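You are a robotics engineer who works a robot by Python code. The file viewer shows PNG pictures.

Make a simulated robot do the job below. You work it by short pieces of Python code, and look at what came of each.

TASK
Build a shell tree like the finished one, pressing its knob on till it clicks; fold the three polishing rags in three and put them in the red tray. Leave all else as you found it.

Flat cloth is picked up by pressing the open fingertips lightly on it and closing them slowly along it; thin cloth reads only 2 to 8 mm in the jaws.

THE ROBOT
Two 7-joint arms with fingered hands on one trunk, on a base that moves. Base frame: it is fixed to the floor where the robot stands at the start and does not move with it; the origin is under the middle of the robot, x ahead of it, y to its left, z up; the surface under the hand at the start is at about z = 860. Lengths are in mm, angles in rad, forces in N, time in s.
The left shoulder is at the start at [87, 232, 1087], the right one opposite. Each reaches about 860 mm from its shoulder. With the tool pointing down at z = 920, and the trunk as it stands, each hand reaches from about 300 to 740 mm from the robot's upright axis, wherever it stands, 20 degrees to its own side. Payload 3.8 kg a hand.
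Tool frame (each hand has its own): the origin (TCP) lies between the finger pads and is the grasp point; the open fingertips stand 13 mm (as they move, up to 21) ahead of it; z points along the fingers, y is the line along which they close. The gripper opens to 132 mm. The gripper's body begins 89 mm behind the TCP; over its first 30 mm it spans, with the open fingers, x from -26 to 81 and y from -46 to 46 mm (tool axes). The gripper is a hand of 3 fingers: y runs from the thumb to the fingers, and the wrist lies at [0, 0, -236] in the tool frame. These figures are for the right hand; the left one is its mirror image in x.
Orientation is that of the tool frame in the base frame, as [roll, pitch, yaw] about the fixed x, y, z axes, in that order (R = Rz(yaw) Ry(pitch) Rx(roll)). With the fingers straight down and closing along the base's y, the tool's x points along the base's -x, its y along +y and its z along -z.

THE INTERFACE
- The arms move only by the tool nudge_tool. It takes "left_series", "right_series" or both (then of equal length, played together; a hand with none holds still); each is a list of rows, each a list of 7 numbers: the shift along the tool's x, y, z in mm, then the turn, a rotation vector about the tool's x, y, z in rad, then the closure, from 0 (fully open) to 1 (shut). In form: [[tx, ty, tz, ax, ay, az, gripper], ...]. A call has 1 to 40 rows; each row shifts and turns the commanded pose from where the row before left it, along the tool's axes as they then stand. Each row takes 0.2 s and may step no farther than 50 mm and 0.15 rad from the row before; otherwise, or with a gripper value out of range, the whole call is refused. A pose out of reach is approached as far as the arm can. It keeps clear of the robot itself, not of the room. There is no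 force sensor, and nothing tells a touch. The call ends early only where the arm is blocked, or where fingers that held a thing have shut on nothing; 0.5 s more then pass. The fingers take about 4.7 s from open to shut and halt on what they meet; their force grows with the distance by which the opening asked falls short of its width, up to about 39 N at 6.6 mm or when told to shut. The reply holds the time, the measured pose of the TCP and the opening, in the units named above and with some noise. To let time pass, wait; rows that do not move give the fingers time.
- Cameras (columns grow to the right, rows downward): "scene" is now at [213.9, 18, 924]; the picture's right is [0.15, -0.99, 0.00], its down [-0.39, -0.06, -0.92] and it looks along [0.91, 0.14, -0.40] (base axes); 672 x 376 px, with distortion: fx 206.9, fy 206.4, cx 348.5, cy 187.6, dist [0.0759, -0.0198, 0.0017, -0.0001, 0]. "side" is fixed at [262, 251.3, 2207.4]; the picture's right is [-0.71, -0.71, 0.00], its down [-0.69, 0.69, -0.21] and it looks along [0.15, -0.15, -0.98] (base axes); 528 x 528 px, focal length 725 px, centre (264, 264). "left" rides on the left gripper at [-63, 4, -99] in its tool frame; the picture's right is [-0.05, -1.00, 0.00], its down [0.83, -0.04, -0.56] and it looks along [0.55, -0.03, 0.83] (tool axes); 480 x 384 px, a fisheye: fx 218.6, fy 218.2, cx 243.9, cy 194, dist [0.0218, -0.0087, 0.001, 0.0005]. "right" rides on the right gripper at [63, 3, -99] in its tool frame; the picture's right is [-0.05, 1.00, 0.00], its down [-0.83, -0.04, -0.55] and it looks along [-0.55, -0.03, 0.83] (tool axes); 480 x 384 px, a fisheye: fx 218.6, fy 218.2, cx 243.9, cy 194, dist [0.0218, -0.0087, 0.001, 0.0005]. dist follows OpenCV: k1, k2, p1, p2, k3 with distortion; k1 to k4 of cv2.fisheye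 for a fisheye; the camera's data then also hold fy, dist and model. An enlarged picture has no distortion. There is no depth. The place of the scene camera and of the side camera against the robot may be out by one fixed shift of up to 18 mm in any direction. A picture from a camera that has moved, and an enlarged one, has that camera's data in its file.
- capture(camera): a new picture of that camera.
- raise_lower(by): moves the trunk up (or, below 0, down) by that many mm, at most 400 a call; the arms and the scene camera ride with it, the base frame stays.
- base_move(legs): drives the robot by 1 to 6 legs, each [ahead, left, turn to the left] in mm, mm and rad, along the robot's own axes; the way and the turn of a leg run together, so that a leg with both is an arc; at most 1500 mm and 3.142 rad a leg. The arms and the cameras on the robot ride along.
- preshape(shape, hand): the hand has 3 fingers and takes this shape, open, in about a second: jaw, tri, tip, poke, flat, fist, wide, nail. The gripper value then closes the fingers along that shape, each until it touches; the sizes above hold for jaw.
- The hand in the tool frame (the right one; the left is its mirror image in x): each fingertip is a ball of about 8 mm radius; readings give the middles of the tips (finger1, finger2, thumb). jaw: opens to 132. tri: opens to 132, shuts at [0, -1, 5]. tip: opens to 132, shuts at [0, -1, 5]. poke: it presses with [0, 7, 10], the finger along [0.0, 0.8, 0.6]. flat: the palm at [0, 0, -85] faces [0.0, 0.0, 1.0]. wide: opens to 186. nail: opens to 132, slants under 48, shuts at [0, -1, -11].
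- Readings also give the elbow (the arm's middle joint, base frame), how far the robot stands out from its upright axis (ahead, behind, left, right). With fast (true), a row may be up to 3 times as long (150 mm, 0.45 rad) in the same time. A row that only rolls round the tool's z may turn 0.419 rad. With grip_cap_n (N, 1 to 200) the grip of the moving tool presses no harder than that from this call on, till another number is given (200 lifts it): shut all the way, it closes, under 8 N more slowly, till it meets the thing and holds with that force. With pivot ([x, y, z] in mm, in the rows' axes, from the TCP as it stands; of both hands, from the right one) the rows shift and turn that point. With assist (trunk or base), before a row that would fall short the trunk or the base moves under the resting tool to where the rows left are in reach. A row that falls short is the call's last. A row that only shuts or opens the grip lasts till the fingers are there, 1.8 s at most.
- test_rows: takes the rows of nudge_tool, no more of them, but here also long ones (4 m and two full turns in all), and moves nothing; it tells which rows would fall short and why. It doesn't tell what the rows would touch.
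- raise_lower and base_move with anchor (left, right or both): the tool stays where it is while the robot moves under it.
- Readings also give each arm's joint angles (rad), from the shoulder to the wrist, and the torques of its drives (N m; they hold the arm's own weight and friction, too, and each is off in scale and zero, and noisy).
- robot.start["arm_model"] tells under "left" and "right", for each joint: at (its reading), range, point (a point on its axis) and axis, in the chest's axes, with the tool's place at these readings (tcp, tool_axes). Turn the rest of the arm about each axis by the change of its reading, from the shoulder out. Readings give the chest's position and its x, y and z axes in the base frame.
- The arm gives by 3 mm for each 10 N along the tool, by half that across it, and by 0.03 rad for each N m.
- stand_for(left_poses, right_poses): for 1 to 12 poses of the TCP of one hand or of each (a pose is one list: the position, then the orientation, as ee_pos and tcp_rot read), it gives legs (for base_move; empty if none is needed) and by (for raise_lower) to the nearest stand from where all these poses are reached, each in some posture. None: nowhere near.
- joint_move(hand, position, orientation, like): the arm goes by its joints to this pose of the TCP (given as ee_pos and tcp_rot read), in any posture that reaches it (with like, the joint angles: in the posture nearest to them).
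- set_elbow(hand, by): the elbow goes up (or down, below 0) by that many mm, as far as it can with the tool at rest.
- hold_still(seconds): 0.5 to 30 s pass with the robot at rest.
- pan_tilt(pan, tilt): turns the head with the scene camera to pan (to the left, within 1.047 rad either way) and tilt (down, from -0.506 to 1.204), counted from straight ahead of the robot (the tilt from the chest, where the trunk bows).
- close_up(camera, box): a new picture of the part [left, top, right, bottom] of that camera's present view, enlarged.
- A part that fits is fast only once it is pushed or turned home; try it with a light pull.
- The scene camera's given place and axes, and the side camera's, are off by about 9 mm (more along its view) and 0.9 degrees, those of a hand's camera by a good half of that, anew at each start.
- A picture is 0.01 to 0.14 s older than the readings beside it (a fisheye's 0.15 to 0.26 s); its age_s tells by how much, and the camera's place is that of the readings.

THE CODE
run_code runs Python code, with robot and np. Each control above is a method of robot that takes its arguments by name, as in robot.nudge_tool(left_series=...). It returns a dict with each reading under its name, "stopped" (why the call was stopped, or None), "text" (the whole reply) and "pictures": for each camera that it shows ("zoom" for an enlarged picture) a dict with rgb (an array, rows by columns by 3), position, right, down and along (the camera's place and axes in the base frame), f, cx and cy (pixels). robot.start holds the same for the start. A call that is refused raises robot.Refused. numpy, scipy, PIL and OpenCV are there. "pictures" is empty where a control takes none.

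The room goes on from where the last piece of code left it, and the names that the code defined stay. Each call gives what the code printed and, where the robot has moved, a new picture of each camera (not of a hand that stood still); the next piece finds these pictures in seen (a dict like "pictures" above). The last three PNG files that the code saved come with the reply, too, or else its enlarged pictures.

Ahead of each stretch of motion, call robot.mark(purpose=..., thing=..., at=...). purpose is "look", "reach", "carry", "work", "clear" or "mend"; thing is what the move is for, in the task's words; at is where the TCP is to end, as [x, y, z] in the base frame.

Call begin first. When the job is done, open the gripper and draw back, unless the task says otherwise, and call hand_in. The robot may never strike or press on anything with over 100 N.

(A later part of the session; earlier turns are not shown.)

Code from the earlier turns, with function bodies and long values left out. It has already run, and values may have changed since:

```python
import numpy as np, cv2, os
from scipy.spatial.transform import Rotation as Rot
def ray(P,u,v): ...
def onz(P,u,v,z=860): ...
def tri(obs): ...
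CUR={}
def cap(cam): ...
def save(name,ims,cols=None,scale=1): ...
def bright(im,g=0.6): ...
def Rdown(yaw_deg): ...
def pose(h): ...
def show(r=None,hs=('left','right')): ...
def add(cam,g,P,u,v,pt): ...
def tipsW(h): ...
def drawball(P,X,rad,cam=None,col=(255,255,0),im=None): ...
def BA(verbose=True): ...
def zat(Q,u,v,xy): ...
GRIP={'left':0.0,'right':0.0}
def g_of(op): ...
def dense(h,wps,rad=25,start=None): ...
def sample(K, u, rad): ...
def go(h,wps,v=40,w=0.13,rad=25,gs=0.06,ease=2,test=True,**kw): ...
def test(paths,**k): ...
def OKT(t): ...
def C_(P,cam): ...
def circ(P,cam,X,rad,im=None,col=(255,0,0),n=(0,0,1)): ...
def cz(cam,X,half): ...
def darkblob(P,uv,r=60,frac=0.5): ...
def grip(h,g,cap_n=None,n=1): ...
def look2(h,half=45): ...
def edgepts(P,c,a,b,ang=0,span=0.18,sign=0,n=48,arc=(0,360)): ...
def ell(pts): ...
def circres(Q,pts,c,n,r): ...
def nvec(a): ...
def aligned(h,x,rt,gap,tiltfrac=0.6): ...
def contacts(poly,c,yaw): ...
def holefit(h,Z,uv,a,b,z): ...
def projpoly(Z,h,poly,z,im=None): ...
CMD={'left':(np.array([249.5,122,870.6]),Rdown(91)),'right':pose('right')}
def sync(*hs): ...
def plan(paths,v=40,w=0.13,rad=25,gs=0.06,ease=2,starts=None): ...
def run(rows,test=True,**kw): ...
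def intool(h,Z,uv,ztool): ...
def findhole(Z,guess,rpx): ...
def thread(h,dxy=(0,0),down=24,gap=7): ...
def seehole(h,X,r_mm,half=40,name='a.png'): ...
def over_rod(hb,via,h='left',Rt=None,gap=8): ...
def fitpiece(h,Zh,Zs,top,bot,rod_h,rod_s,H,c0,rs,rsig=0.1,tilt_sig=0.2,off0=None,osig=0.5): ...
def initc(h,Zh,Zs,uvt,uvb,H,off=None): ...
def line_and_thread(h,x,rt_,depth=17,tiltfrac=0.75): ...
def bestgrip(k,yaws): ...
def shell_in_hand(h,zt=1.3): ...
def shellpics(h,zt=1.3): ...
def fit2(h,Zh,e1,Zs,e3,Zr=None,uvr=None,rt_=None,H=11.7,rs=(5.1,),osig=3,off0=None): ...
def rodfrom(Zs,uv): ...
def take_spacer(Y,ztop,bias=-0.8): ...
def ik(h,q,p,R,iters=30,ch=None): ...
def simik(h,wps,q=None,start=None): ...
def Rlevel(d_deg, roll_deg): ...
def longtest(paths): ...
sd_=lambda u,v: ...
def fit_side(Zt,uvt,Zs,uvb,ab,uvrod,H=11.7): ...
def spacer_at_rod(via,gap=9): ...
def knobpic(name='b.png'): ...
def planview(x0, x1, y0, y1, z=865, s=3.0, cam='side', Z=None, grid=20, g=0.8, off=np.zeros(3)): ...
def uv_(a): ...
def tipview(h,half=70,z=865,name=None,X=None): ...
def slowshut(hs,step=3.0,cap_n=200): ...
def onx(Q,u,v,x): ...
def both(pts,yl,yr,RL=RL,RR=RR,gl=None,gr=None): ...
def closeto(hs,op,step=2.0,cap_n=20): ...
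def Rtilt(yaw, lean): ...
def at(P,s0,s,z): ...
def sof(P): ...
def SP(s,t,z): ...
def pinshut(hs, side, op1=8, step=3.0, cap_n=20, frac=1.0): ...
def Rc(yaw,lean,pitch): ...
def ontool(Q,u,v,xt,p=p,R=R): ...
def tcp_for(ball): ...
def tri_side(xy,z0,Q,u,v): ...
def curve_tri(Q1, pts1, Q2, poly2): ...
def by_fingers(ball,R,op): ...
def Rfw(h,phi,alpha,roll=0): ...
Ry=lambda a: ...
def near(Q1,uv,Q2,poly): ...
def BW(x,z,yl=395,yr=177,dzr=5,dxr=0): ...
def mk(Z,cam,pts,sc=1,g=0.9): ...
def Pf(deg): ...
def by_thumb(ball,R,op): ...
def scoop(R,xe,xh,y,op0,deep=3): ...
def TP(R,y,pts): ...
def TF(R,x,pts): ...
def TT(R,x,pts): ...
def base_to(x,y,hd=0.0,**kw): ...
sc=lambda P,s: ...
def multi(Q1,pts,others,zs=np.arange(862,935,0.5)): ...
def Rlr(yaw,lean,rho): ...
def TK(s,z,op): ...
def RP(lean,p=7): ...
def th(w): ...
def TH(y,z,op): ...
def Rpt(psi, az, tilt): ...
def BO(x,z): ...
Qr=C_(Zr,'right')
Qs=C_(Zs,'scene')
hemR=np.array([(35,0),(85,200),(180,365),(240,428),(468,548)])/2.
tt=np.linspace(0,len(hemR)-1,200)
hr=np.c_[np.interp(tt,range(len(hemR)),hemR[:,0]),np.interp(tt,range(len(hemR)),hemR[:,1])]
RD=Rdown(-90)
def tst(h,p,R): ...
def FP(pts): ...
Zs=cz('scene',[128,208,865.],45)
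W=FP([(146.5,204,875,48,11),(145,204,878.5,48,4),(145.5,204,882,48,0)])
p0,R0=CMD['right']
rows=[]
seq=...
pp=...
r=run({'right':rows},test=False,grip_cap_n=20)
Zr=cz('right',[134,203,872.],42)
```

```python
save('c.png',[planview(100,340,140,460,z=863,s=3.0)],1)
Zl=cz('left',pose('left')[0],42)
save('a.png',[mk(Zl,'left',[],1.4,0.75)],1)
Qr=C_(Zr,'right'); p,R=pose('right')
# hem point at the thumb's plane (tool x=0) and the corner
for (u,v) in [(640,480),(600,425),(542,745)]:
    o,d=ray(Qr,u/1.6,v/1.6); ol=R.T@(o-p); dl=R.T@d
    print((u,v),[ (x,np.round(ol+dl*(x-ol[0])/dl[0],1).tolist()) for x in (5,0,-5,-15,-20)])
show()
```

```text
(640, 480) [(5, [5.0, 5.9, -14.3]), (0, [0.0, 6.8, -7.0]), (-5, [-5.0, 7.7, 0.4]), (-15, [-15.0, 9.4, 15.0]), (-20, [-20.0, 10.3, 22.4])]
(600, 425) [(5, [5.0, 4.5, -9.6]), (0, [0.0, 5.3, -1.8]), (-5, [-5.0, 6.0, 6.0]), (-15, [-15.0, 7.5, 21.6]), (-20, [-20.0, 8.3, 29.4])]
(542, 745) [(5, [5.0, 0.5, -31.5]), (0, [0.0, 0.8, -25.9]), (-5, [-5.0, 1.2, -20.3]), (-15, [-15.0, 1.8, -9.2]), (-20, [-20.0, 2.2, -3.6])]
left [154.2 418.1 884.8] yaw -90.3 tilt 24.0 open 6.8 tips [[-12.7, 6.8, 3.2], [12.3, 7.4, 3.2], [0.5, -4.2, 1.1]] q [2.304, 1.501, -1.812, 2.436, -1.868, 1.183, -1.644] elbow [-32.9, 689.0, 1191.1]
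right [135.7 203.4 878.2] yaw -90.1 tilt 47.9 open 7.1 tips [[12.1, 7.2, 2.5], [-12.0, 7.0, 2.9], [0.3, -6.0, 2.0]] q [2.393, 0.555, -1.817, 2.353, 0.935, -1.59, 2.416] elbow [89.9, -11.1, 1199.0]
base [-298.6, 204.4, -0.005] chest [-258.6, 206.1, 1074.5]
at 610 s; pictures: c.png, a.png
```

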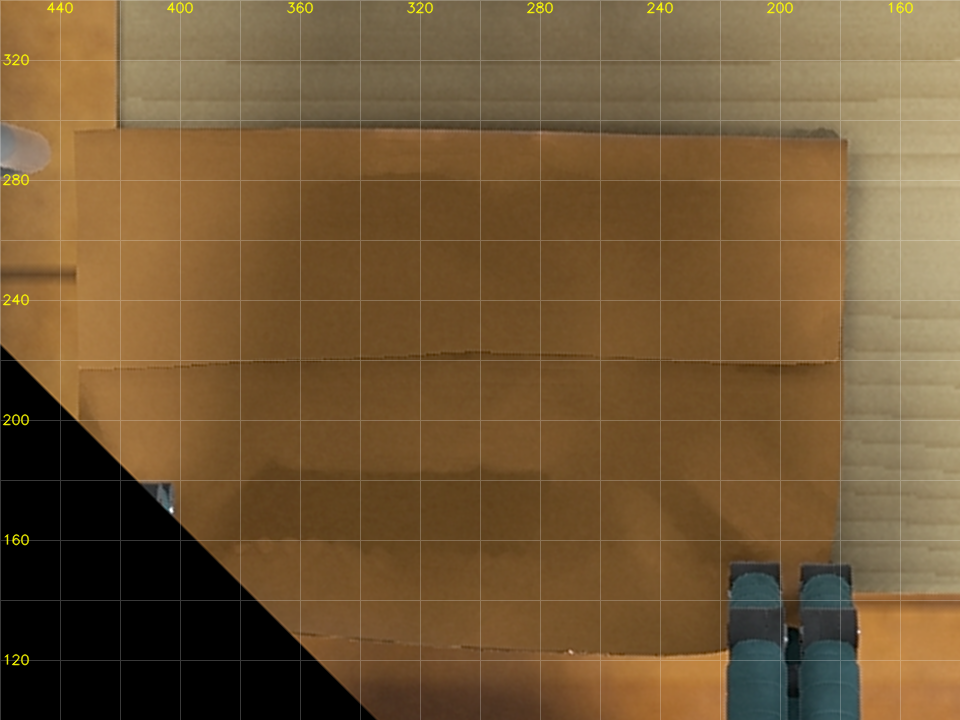

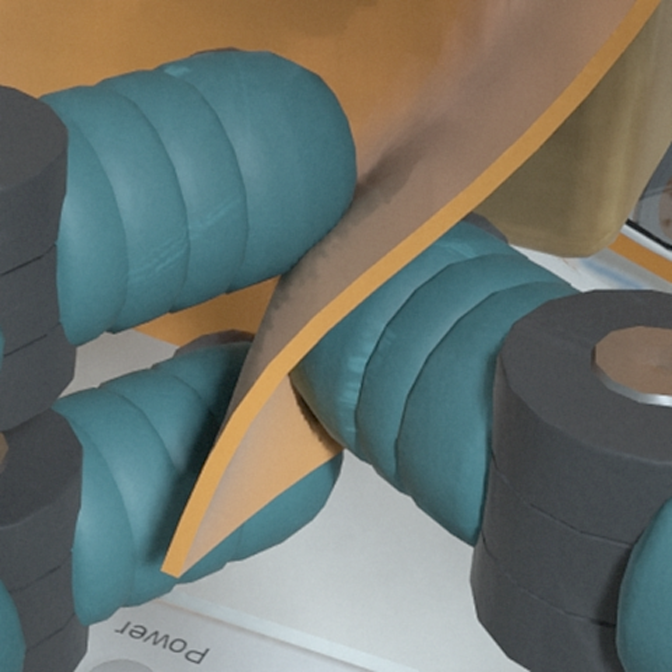

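```python
def arc(pts): return [(np.array([x,y,z],float),Pf(p)@RD,1.0) for x,y,z,p in pts]
WL=arc([(176,418,899,17),(203,418,917,7),(232,418,922,-4),(253,418,911,-12),(264,418,897,-18)])
WR=arc([(165,203,899,32),(197,202,923,14),(232,202,929,-2),(260,202,915,-12),(275,202,897,-18)])
longtest({'left':WL,'right':WR})
simik('right',WR); 
```

```text
every row is in reach
left fingertips at the last pose, as now bent (base frame): [[270.0, 406.0, 892.0], [270.0, 430.0, 892.0], [259.0, 418.0, 898.0]]
right fingertips at the last pose, as now bent (base frame): [[281.0, 213.0, 891.0], [280.0, 189.0, 891.0], [270.0, 201.0, 897.0]]
   [2.41, 0.74, -1.71, 2.17, 1.26, -1.33, 2.01] err 0.000 elbow [  80.   -68.9 1217.3]
   [2.38, 0.79, -1.62, 1.83, 1.68, -1.32, 1.52] err 0.000 elbow [  79.7  -84.9 1211.5]
   [2.3, 0.69, -1.58, 1.39, 1.95, -1.48, 1.15] err 0.000 elbow [  93.5  -57.8 1185. ]
   [2.24, 0.53, -1.57, 0.99, 2.05, -1.64, 0.91] err 0.000 elbow [ 102.9  -14.5 1154. ]
   [2.19, 0.38, -1.59, 0.64, 2.09, -1.77, 0.72] err 0.000 elbow [ 102.6   31.  1125.3]
at 610 s; pictures: scene, side
```

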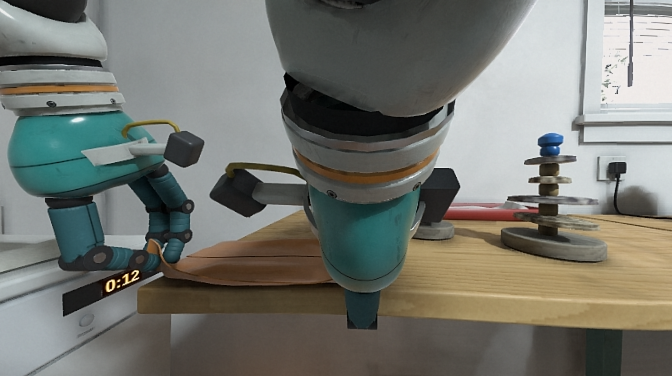

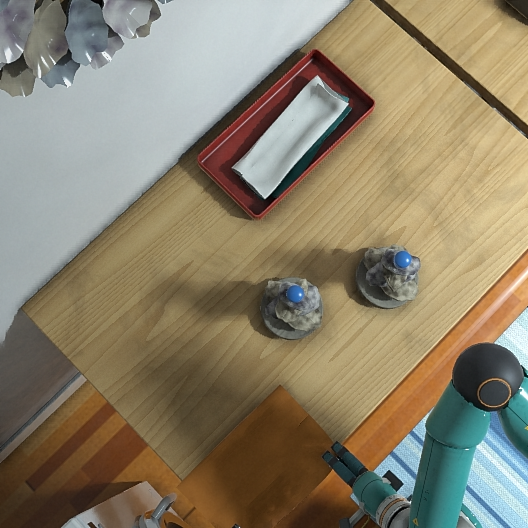

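```python
robot.mark(purpose='work',thing='orange rag, second fold',at=[275,202,897])
r=run(plan({'left':WL,'right':WR},v=11,w=0.08,rad=18))
show(r)
save('c.png',[planview(140,360,140,460,z=868,s=3.0)],1)
save('a.png',[bright(seen_ if False else cap('left'),0.8),bright(cap('right'),0.8)],2,1.8)
```

```text
right measured - commanded [ 0.1 -0.7 -1.4] ang 0.005
stopped: None t 613.7
left [263.8 418.1 897.8] yaw -90.4 tilt 18.0 open 6.8 tips [[-12.7, 6.8, 3.2], [12.3, 7.4, 3.2], [0.5, -4.2, 1.1]] q [2.194, 0.974, -1.752, 1.173, -1.019, 1.662, -2.552] elbow [77.9, 563.0, 1162.0]
right [275.1 201.3 895.6] yaw -90.2 tilt 18.1 open 7.1 tips [[12.1, 7.2, 2.5], [-12.0, 7.0, 2.9], [0.3, -5.1, -0.7]] q [2.175, 0.38, -1.539, 0.641, 2.04, -1.782, 0.731] elbow [103.9, 28.9, 1121.1]
base [-298.6, 204.4, -0.005] chest [-258.5, 206.1, 1073.7]
at 614 s; pictures: scene, right, left, side, c.png, a.png
```

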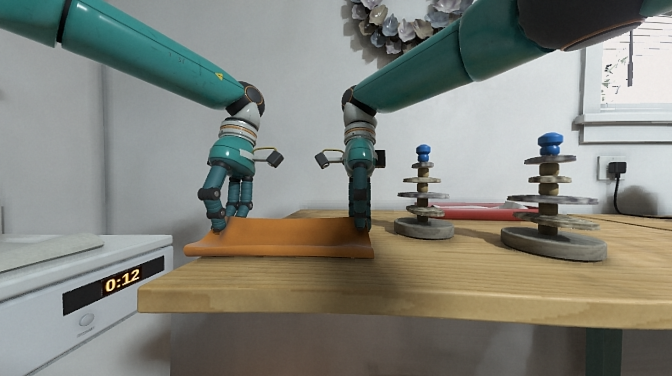

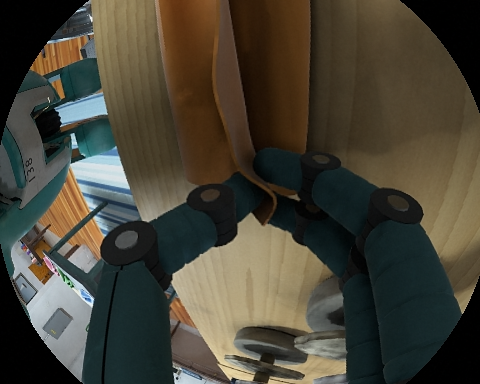

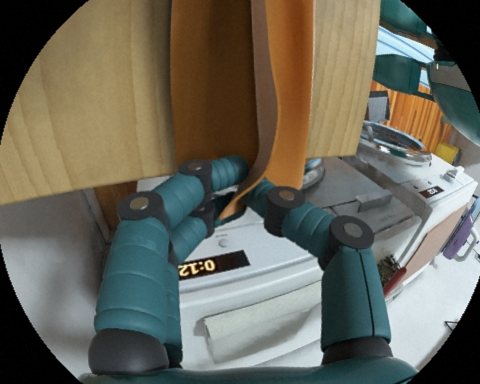

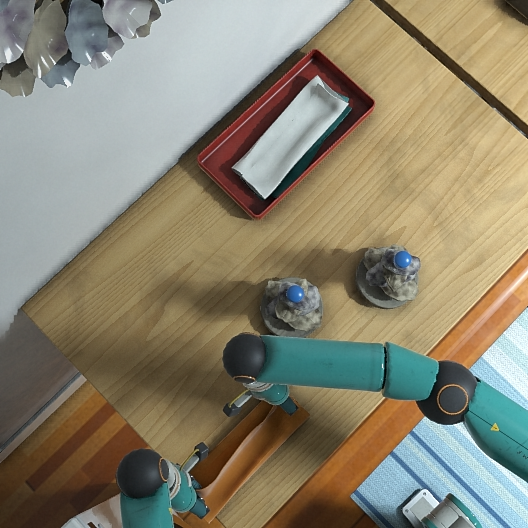

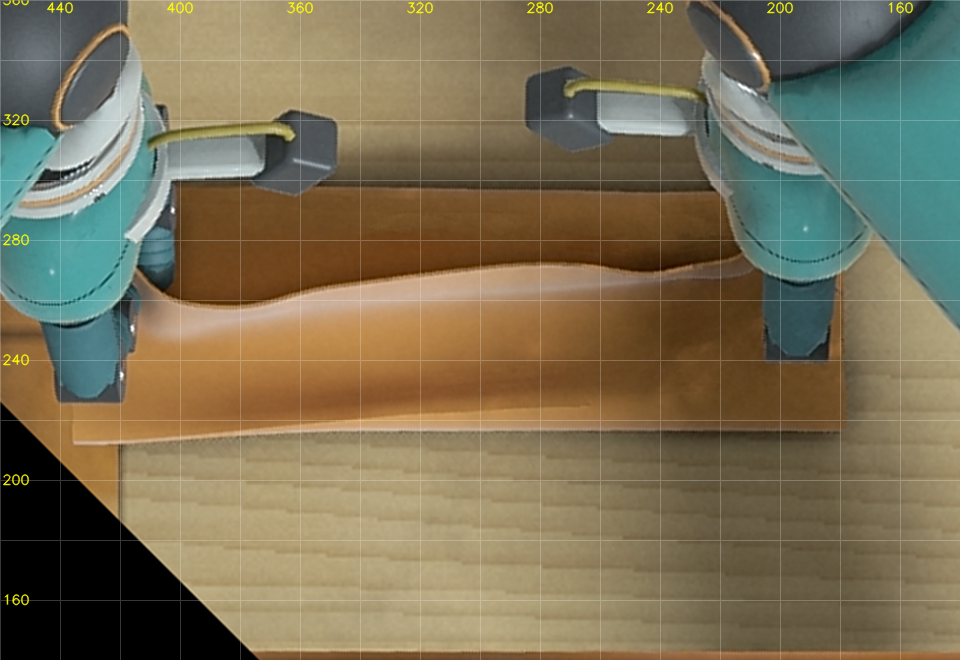

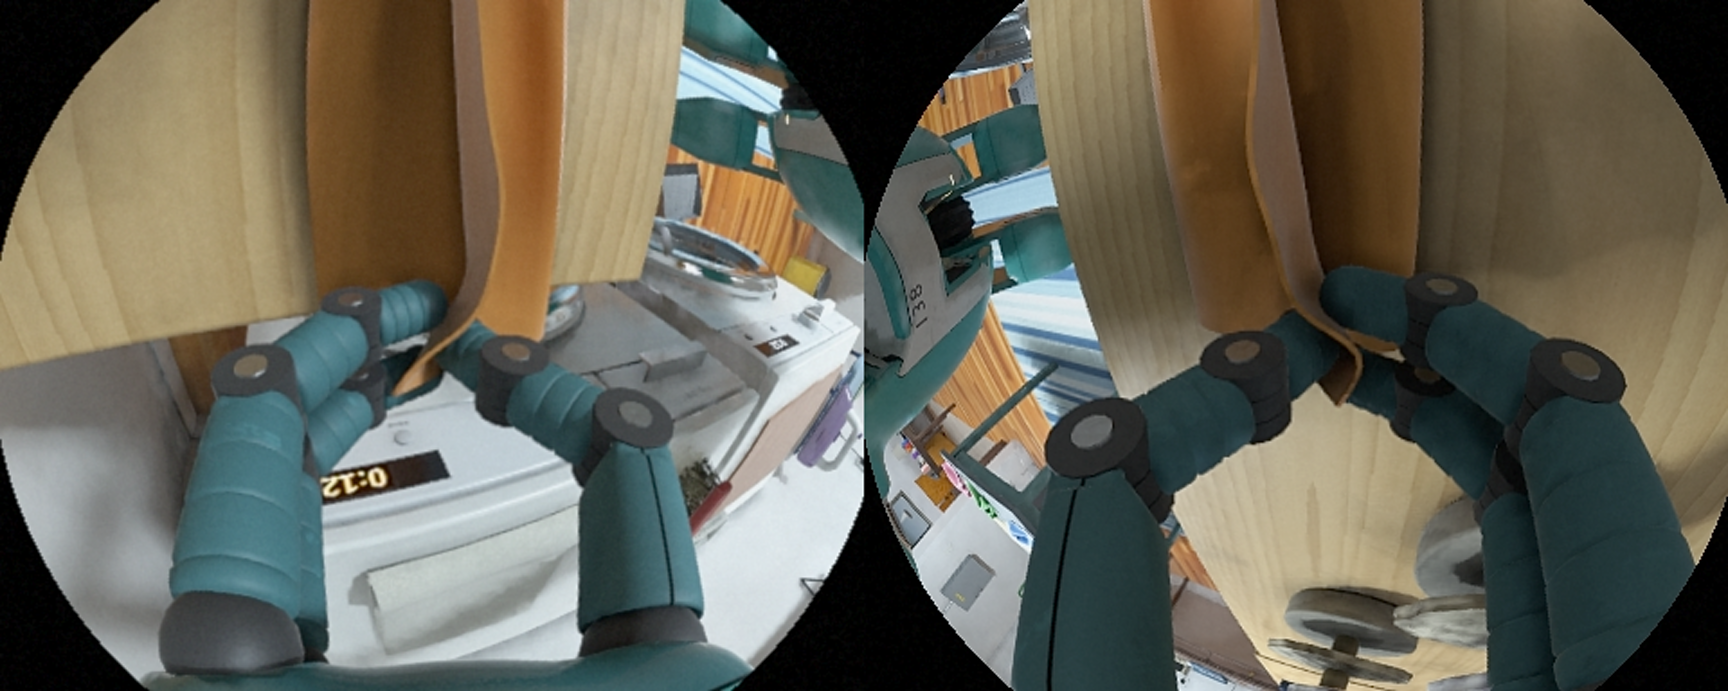

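```python
def arcg(pts): return [(np.array([x,y,z],float),Pf(p)@RD,g_of(op)) for x,y,z,p,op in pts]
WL=arcg([(274,418,899,-14,20),(289,418,903,-8,30),(302,418,913,-3,34)])
WR=arcg([(281,202,899,-14,20),(297,202,903,-8,30),(311,202,913,-3,34)])
longtest({'left':WL,'right':WR})
robot.mark(purpose='clear',thing='orange rag, second fold',at=[311,202,913])
r=run(plan({'left':WL,'right':WR},v=8,w=0.08,rad=6,gs=0.05))
show(r)
save('c.png',[planview(140,360,140,460,z=868,s=3.0)],1)
save('a.png',[bright(cap('left'),0.8),bright(cap('right'),0.8)],2,1.8)
```

```text
every row is in reach
left fingertips at the last pose, as now bent (base frame): [[309.0, 406.0, 910.0], [309.0, 430.0, 910.0], [297.0, 418.0, 913.0]]
right fingertips at the last pose, as now bent (base frame): [[318.0, 213.0, 909.0], [317.0, 189.0, 909.0], [307.0, 201.0, 912.0]]
stopped: None t 616.6
left [302.1 418.4 913.9] yaw -90.3 tilt 2.7 open 33.3 tips [[-12.3, 24.2, 5.5], [12.3, 25.2, 4.7], [-0.2, -26.6, 3.9]] q [2.255, 1.047, -1.758, 1.306, -1.157, 1.461, -2.482] elbow [64.1, 580.0, 1183.0]
right [311.2 200.7 912.4] yaw -90.2 tilt 3.0 open 33.7 tips [[11.9, 25.1, 4.4], [-12.1, 25.0, 5.2], [-0.9, -26.1, 4.4]] q [2.243, 0.492, -1.593, 0.876, 1.95, -1.56, 0.834] elbow [103.1, -0.9, 1152.1]
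base [-298.6, 204.4, -0.005] chest [-258.5, 206.6, 1074.5]
at 617 s; pictures: scene, right, left, side, c.png, a.png
```

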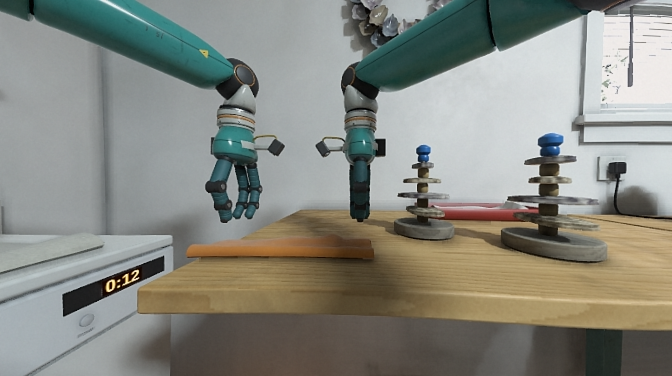

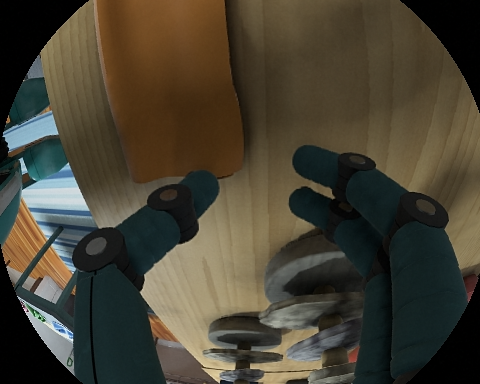

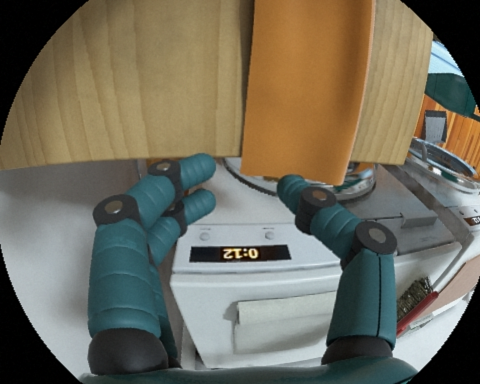

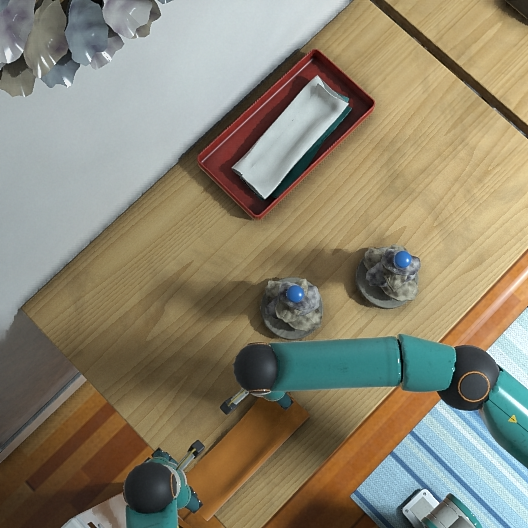

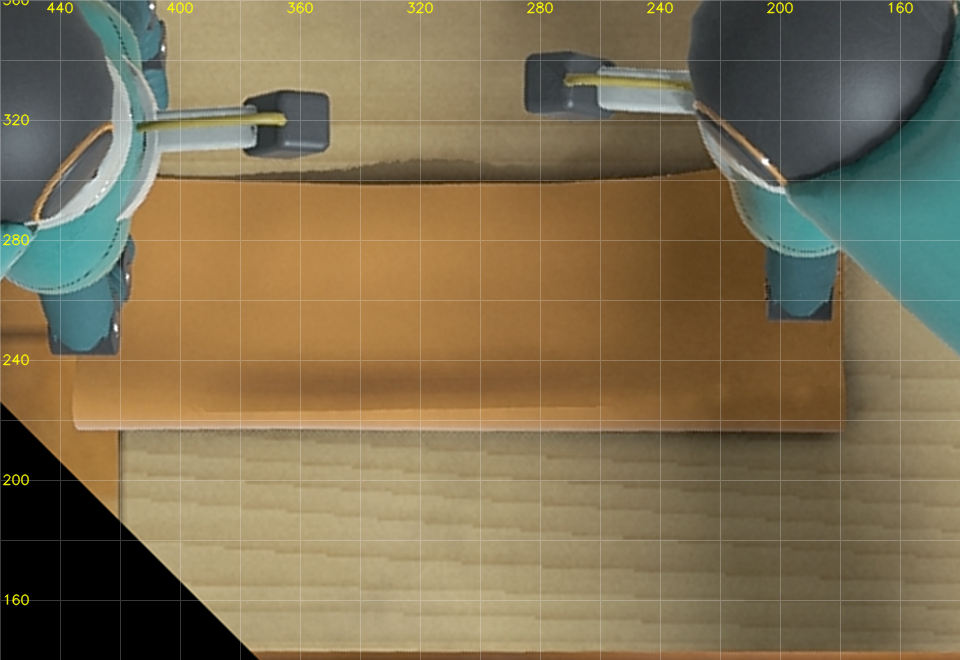

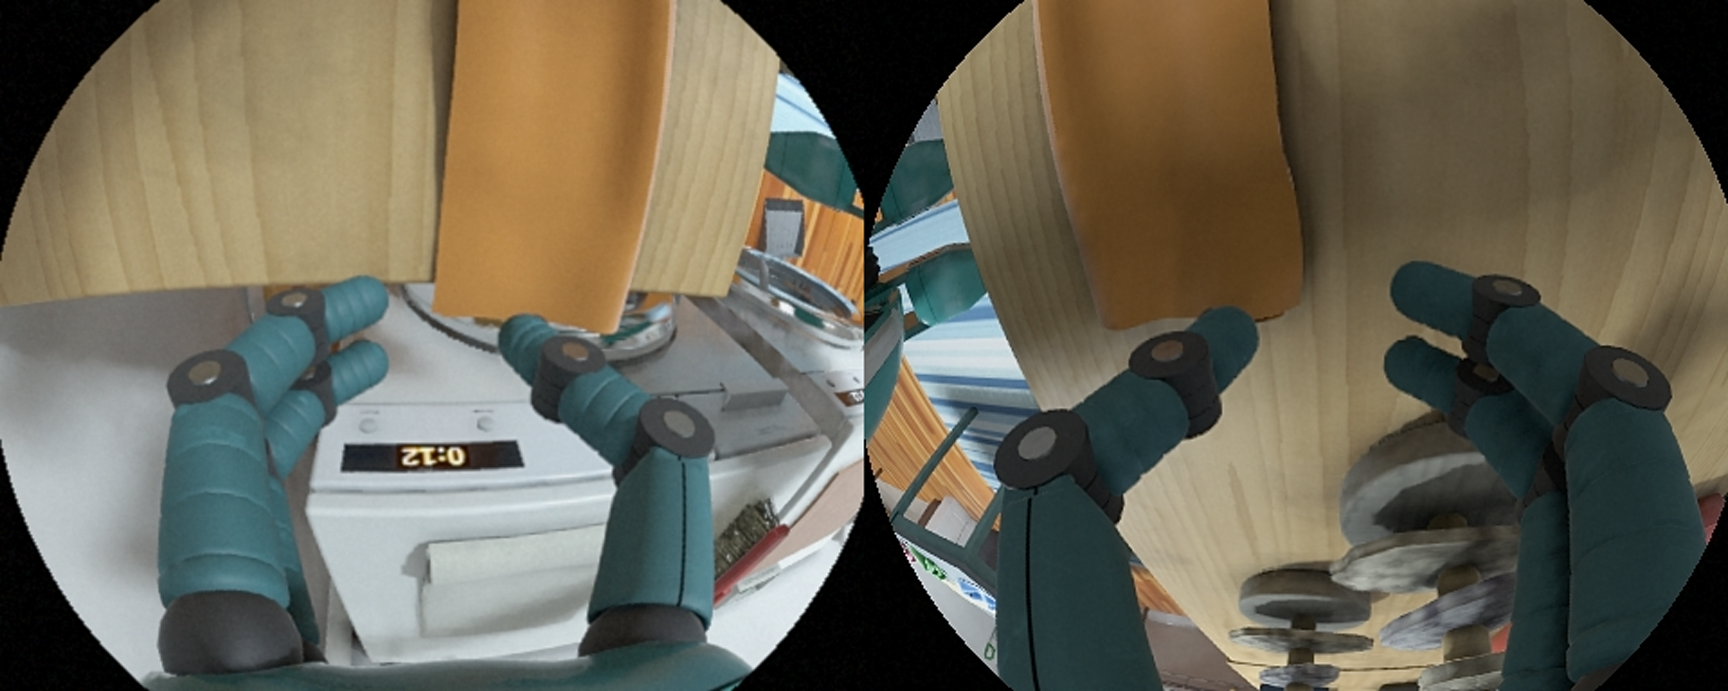

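```python
Ql=C_(CUR['left'],'left'); Qr=C_(CUR['right'],'right')
for uv,z in [((433,311),868),((612,332),868),((500,319),868),((430,281),861),((630,292),861)]:
    print('L',uv,onz(Ql,uv[0]/1.8,uv[1]/1.8,z))
for uv,z in [((1105,328),868),((1295,315),868),((1170,324),868)]:
    print('R',uv,onz(Qr,(uv[0]-864)/1.8,uv[1]/1.8,z))
RL=Rtilt(0,44); RR=Rtilt(2,-8)
fl=TF(RL,258,[(456,872,30),(446,852,22),(433,849,16)])
print([w[0] for w in fl])
WL=[(np.array([285,428,922.]),Rtilt(-50,14),g_of(34))]+[(np.array([262,446,905.]),Rtilt(-8,38),g_of(34))]+fl
WR=[(np.array([288,200,922.]),Rtilt(-50,-2),g_of(40)),(np.array([260,196,912.]),Rtilt(-4,-7),g_of(46)),(np.array([258,194,892.]),RR,g_of(46))]
longtest({'left':WL}); longtest({'right':WR})
simik('left',WL); simik('right',WR)
for p,R,g in WL:
    op=(1-g)*132-1.3; print(p,'thumb',p+R@np.array([0,-(op/2+9.5),4]),'fingers',p+R@np.array([0,op/2+8.5,5.5]))
save('a.png',[bright(cz('scene',[250,432,865.],40),0.8),bright(cz('scene',[250,185,865.],40),0.8)],2,1.4)
```

```text
L (433, 311) [302.7 431.4 868. ]
L (612, 332) [218.1 440.4 868. ]
L (500, 319) [273.9 434.8 868. ]
L (430, 281) [304.1 420.9 861. ]
L (630, 292) [210.  422.3 861. ]
R (1105, 328) [216.1 180.8 868. ]
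R (1295, 315) [299.3 184.3 868. ]
R (1170, 324) [248.1 181.7 868. ]
[array([258. , 442.9, 892.3]), array([258. , 435.8, 869.5]), array([258. , 425. , 864.4])]
every row is in reach
left fingertips at the last pose, as now bent (base frame): [[271.0, 438.0, 844.0], [247.0, 440.0, 844.0], [258.0, 404.0, 880.0]]
every row is in reach
right fingertips at the last pose, as now bent (base frame): [[246.0, 218.0, 889.0], [270.0, 219.0, 889.0], [259.0, 168.0, 883.0]]
   [2.25, 1.08, -1.8, 1.21, -0.93, 1.52, -1.94] err 0.000 elbow [  59.1  590.6 1181.4]
   [2.09, 1.38, -1.77, 1.39, -0.57, 1.23, -1.53] err 0.000 elbow [   2.1  673.9 1154.2]
   [2.02, 1.46, -1.76, 1.48, -0.49, 1.07, -1.51] err 0.000 elbow [ -16.5  692.1 1145.2]
   [1.98, 1.43, -1.77, 1.49, -0.48, 1.03, -1.53] err 0.000 elbow [ -10.4  689.2 1136.8]
   [1.97, 1.41, -1.77, 1.5, -0.49, 1.0, -1.52] err 0.000 elbow [  -6.3  686.2 1135.2]
   [2.25, 0.63, -1.54, 1.19, 1.86, -1.48, 0.32] err 0.000 elbow [ 100.3  -43.  1165.2]
   [2.17, 0.75, -1.45, 1.4, 1.84, -1.42, -0.4] err 0.000 elbow [  98.5  -85.7 1150.5]
   [2.12, 0.76, -1.44, 1.41, 1.83, -1.39, -0.51] err 0.000 elbow [  99.8  -91.7 1137.8]
[285. 428. 922.] thumb [265.  411.3 924.4] fingers [302.5 442.6 910.7]
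[262. 446. 905.] thumb [258.8 423.4 917.8] fingers [264.3 462.  885.4]
[258.  442.9 892.3] thumb [258.  422.5 906.4] fingers [258. 456. 872.]
[258.  435.8 869.5] thumb [258.  418.3 880.9] fingers [258. 446. 852.]
[258.  425.  864.4] thumb [258.  409.6 873.7] fingers [258. 433. 849.]
at 617 s; pictures: scene, side, a.png
```

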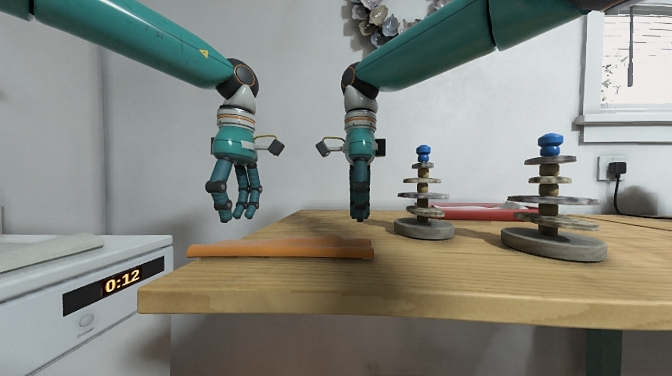

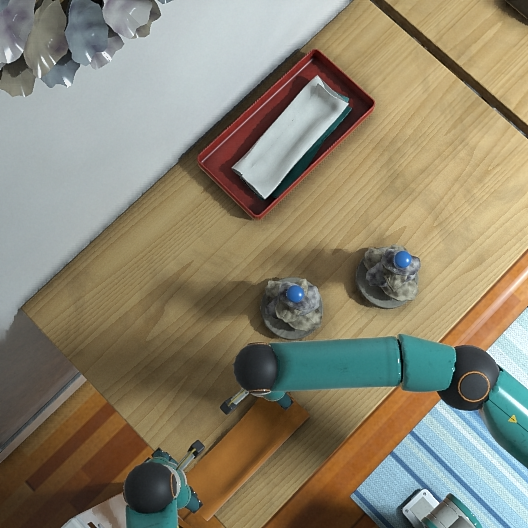

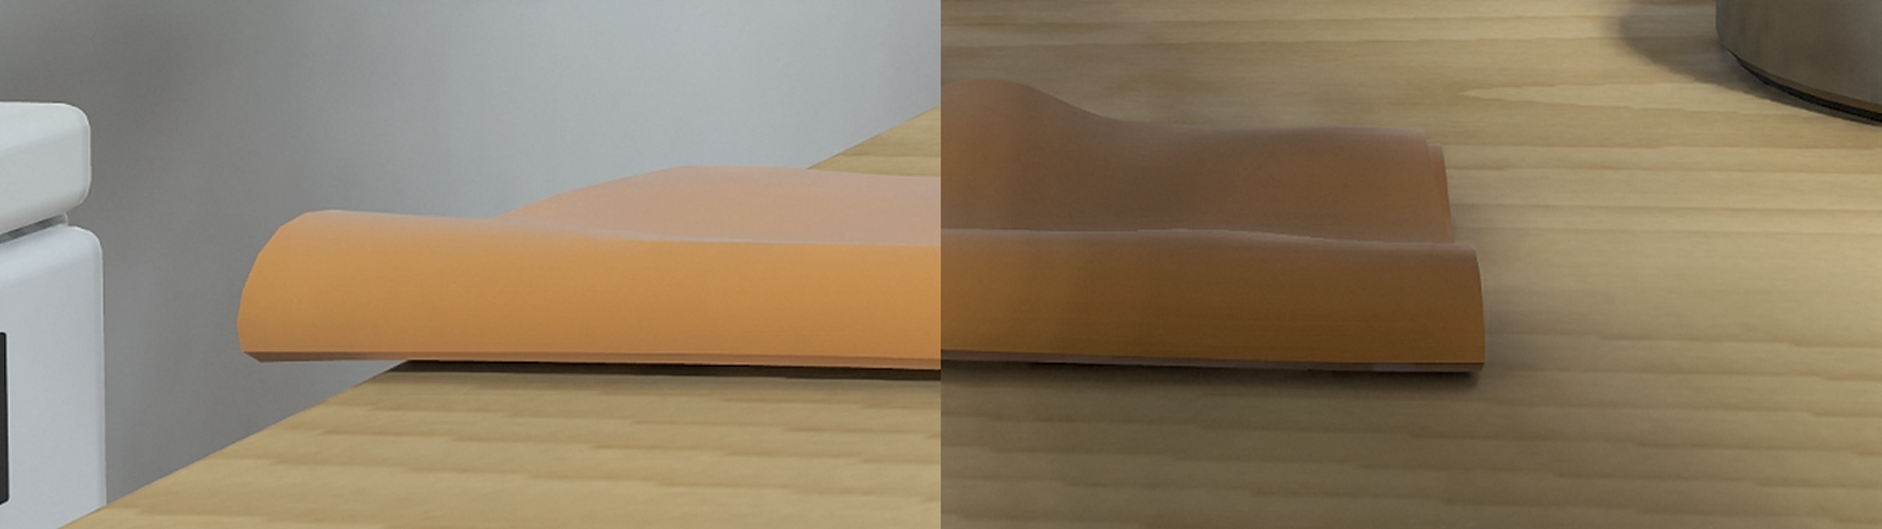

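```python
Ps=cap('scene'); Pl=cap('left'); Qs=C_(Ps,'scene'); Ql=C_(Pl,'left')
print('display far end top',tri([(Qs,164,256),(Ql,191,262)]))
print('display near end top',tri([(Qs,63,294),(Ql,291,261)]))
print('knob',tri([(Qs,86,321),(Ql,270,235)]))
print('corner',tri([(Qs,173,237),(Ql,173,273)]))
```

```text
display far end top (array([367.5, 607.6, 812.4]), [1.2, 1.2])
display near end top (array([219. , 608.9, 812.8]), [0.7, 0.7])
knob (array([243.4, 607.3, 758.5]), [0.3, 0.3])
corner (array([386.4, 601.3, 844. ]), [4.0, 4.0])
at 617 s; pictures: none, as the robot has not moved
```

```python
fl=TF(RL,259,[(456,872,31),(447,852,28),(433,850,25)])
WL=[(np.array([285,428,922.]),Rtilt(-50,14),g_of(34))]+[(np.array([263,446,905.]),Rtilt(-8,38),g_of(34))]+fl
WR=[(np.array([292,200,922.]),Rtilt(-58,-2),g_of(38)),(np.array([268,197,920.]),Rtilt(-20,-6),g_of(44)),(np.array([259,195,910.]),Rtilt(0,-8),g_of(46)),(np.array([258,194,900.]),RR,g_of(46)),(np.array([258,194,890.]),RR,g_of(46))]
longtest({'left':WL}); longtest({'right':WR})
robot.mark(purpose='reach',thing='folded orange rag, both ends',at=[float(v) for v in WL[-1][0]])
r=run(plan({'left':WL,'right':WR},v=14,w=0.125,rad=8))
show(r); print(tipsW('left'),tipsW('right'))
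Zl=cz('left',[259,425,866.],55); Zr=cz('right',[258,192,868.],60)
save('a.png',[mk(Zl,'left',[],1.9,0.8),mk(Zr,'right',[],1.9,0.75)],2)
save('b.png',[bright(cz('scene',[250,432,865.],40),0.8),bright(cz('scene',[250,192,870.],40),0.8)],2,1.4)
```

```text
every row is in reach
left fingertips at the last pose, as now bent (base frame): [[272.0, 435.0, 848.0], [248.0, 436.0, 848.0], [259.0, 400.0, 884.0]]
every row is in reach
right fingertips at the last pose, as now bent (base frame): [[246.0, 218.0, 887.0], [270.0, 219.0, 887.0], [259.0, 168.0, 881.0]]
   right measured - commanded [-0.2 -1.2 -0.9] ang 0.004
stopped: None t 621.1
left [259.5 421.9 869.7] yaw -0.3 tilt 43.8 open 25.8 tips [[-11.8, 20.9, 3.9], [12.1, 21.4, 5.3], [-0.3, -22.0, 3.9]] q [1.979, 1.412, -1.758, 1.501, -0.499, 1.007, -1.499] elbow [-5.1, 685.0, 1136.2]
right [257.8 192.8 889.1] yaw 1.8 tilt 7.8 open 45.2 tips [[12.7, 30.7, 5.4], [-12.0, 31.0, 4.9], [0.3, -32.3, 4.1]] q [2.122, 0.757, -1.45, 1.417, 1.824, -1.388, -0.504] elbow [99.9, -91.8, 1137.0]
base [-298.5, 204.4, -0.005] chest [-258.2, 206.5, 1074.0]
[array([271.4, 434.2, 852.4]), array([247.5, 433.7, 851.1]), array([259.7, 403.3, 882.1])] [array([244.1, 223.5, 887.9]), array([268.8, 224.5, 888.5]), array([258.5, 161.4, 880.6])]
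at 621 s; pictures: scene, right, left, side, a.png, b.png
```

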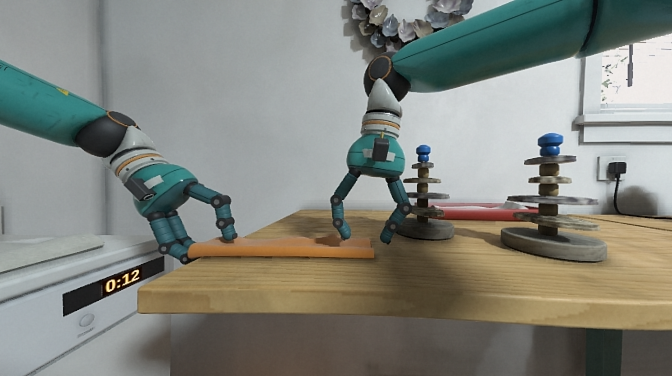

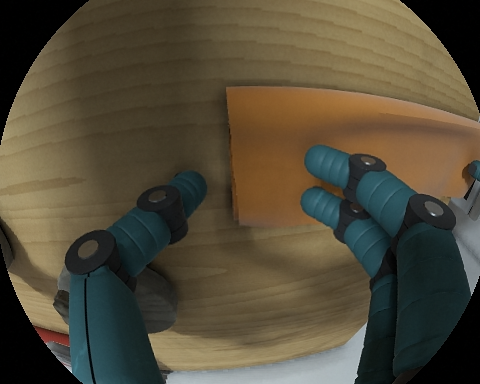

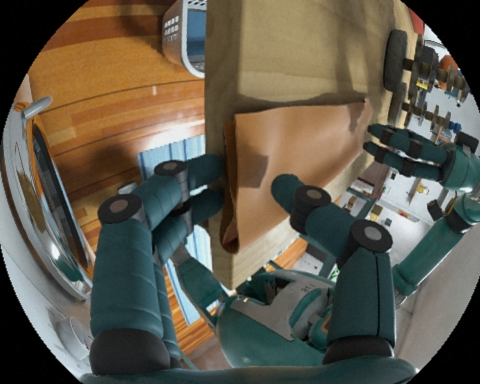

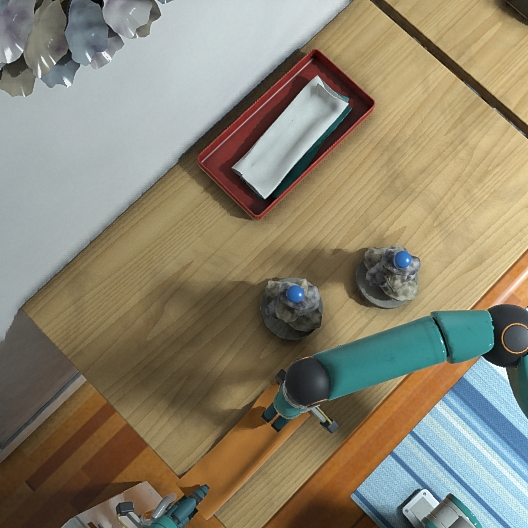

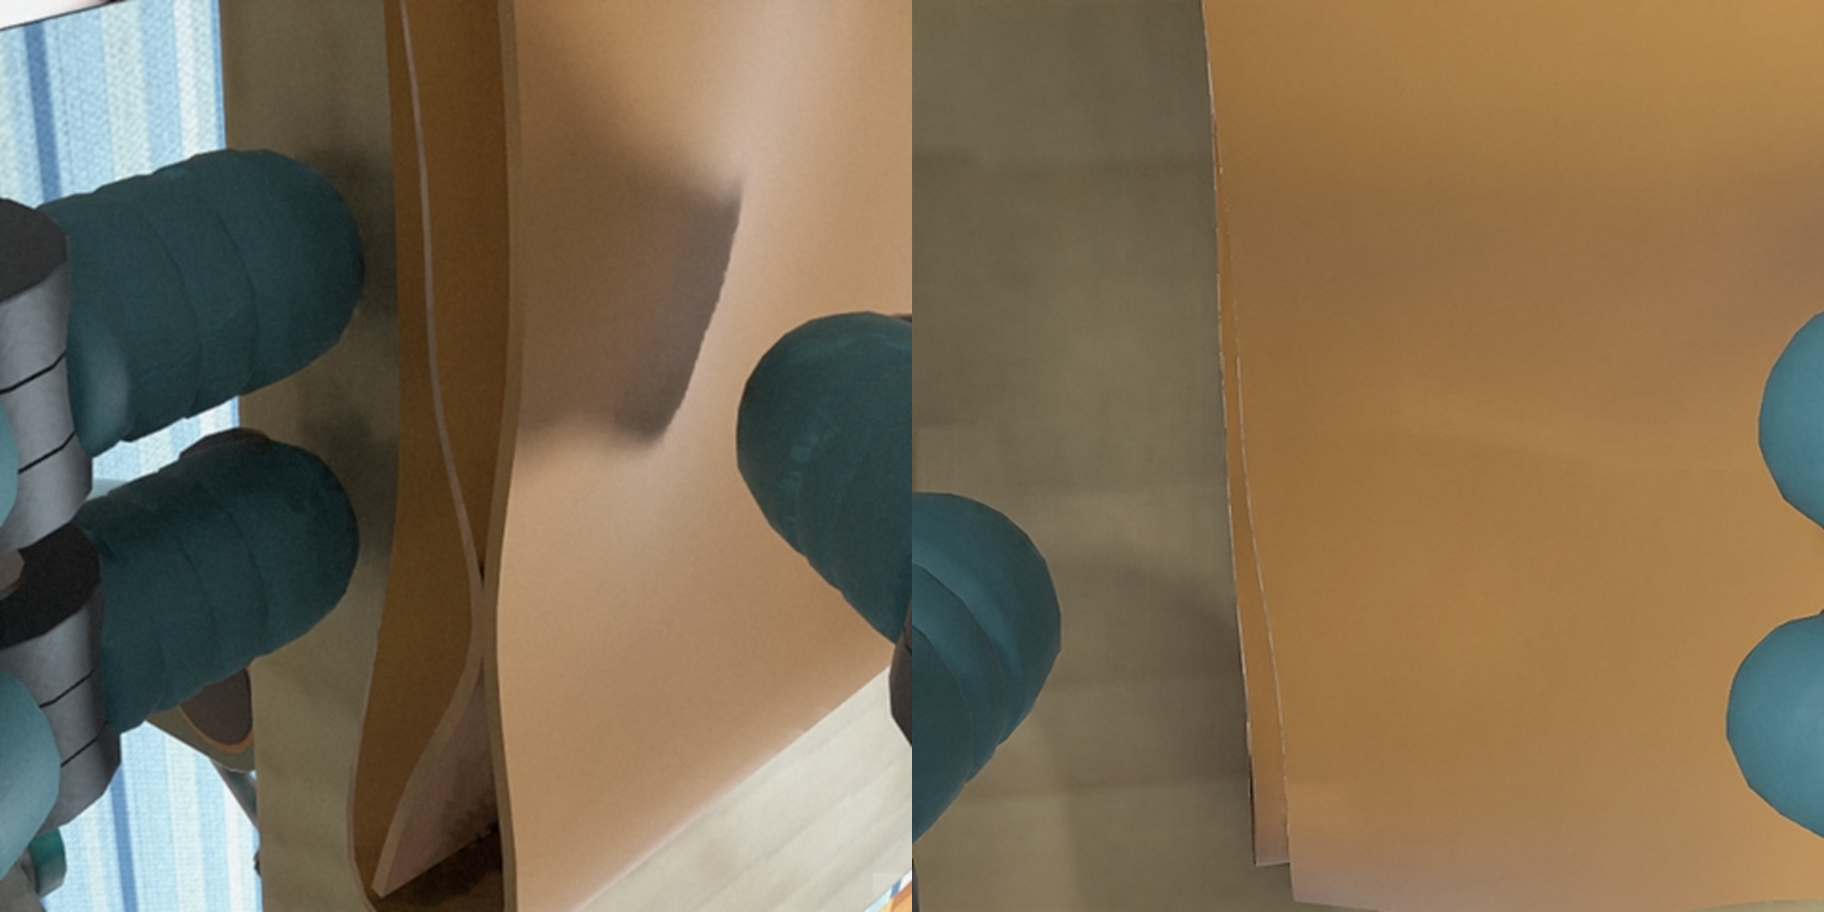

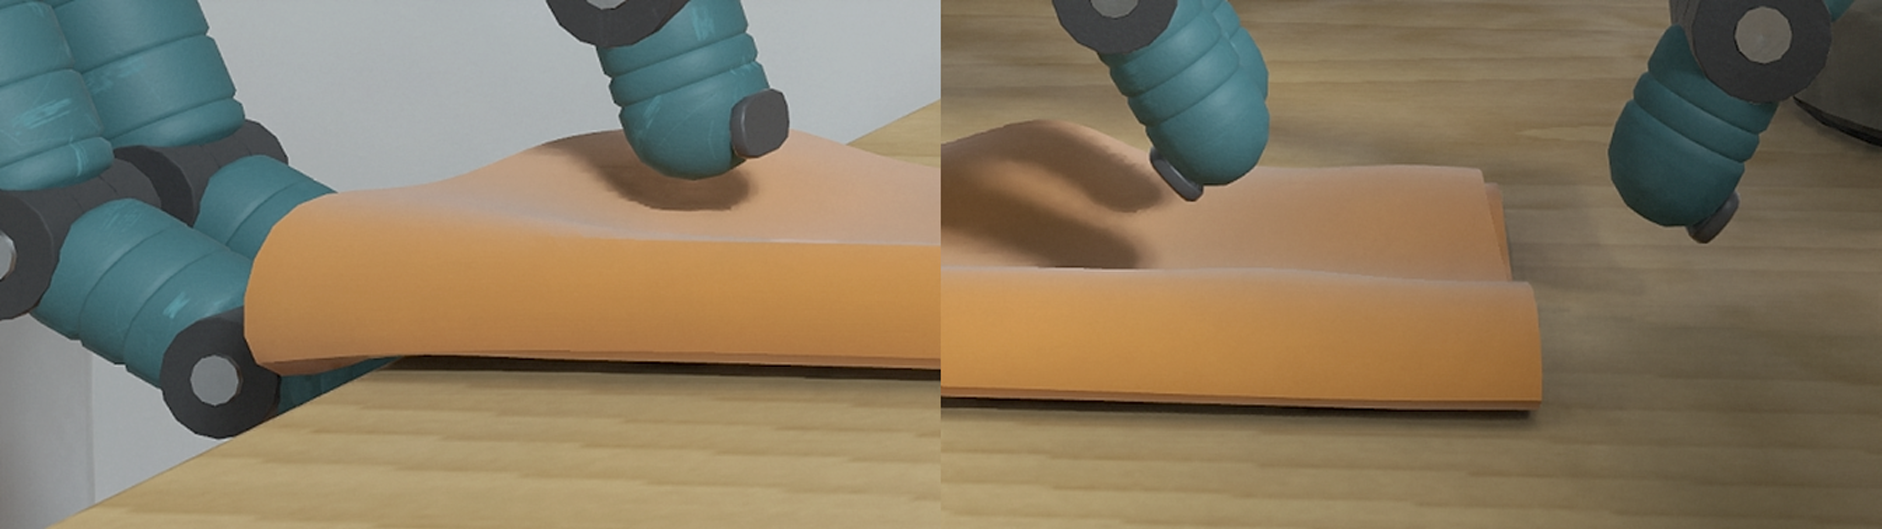

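```python
fl=TF(RL,259,[(430.5,852,21),(430,860,14),(426.5,868,10),(420.5,872,8),(417,873,2)])
RR2=Rtilt(2,-7)
WR=[(np.array([258,194,z]),R_,g_of(46)) for z,R_ in [(881,RR),(875.5,RR),(874,RR),(873.5,RR2),(873,RR2)]]
robot.mark(purpose='reach',thing='folded orange rag, both ends',at=[float(v) for v in fl[-1][0]])
rows=plan({'left':fl,'right':WR},v=6,w=0.08,rad=2,gs=0.03,ease=1)
rows['left'].append([0,0,0,0,0,0,1.0]); rows['right'].append([0,0,0,0,0,0,rows['right'][-1][6]])
print(len(rows['left']))
r=run(rows,grip_cap_n=20)
show(r); print(tipsW('left'),tipsW('right'))
Zl=cz('left',pose('left')[0],55); Zr=cz('right',[258,192,868.],60)
save('a.png',[mk(Zl,'left',[],1.9,0.8),mk(Zr,'right',[],1.9,0.75)],2)
save('b.png',[bright(cz('scene',[250,425,870.],40),0.8),bright(cz('scene',[250,192,870.],40),0.8)],2,1.4)
```

```text
9
   right measured - commanded [ 0.  -1.3  5.6] ang 0.015
stopped: None t 624.4
left [259.7 413.6 883.7] yaw -0.3 tilt 43.8 open 6.5 tips [[-12.1, 9.2, 4.2], [12.4, 8.0, 4.6], [-0.2, -6.4, 1.7]] q [2.004, 1.41, -1.745, 1.511, -0.511, 1.016, -1.457] elbow [-5.0, 683.1, 1141.0]
right [258.  192.7 878.6] yaw 1.6 tilt 6.4 open 43.9 tips [[12.7, 30.7, 5.4], [-12.0, 31.0, 4.9], [0.4, -32.6, 5.2]] q [2.114, 0.738, -1.464, 1.412, 1.798, -1.386, -0.49] elbow [101.0, -87.1, 1132.9]
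base [-298.6, 204.4, -0.005] chest [-259.2, 206.3, 1074.4]
[array([271.8, 417.3, 874.3]), array([247.3, 416.3, 874.8]), array([259.9, 407.8, 886.9])] [array([244.5, 223.4, 876.6]), array([269.1, 224.4, 877.3]), array([258.5, 160.9, 869.8])]
at 624 s; pictures: scene, right, left, side, a.png, b.png
```

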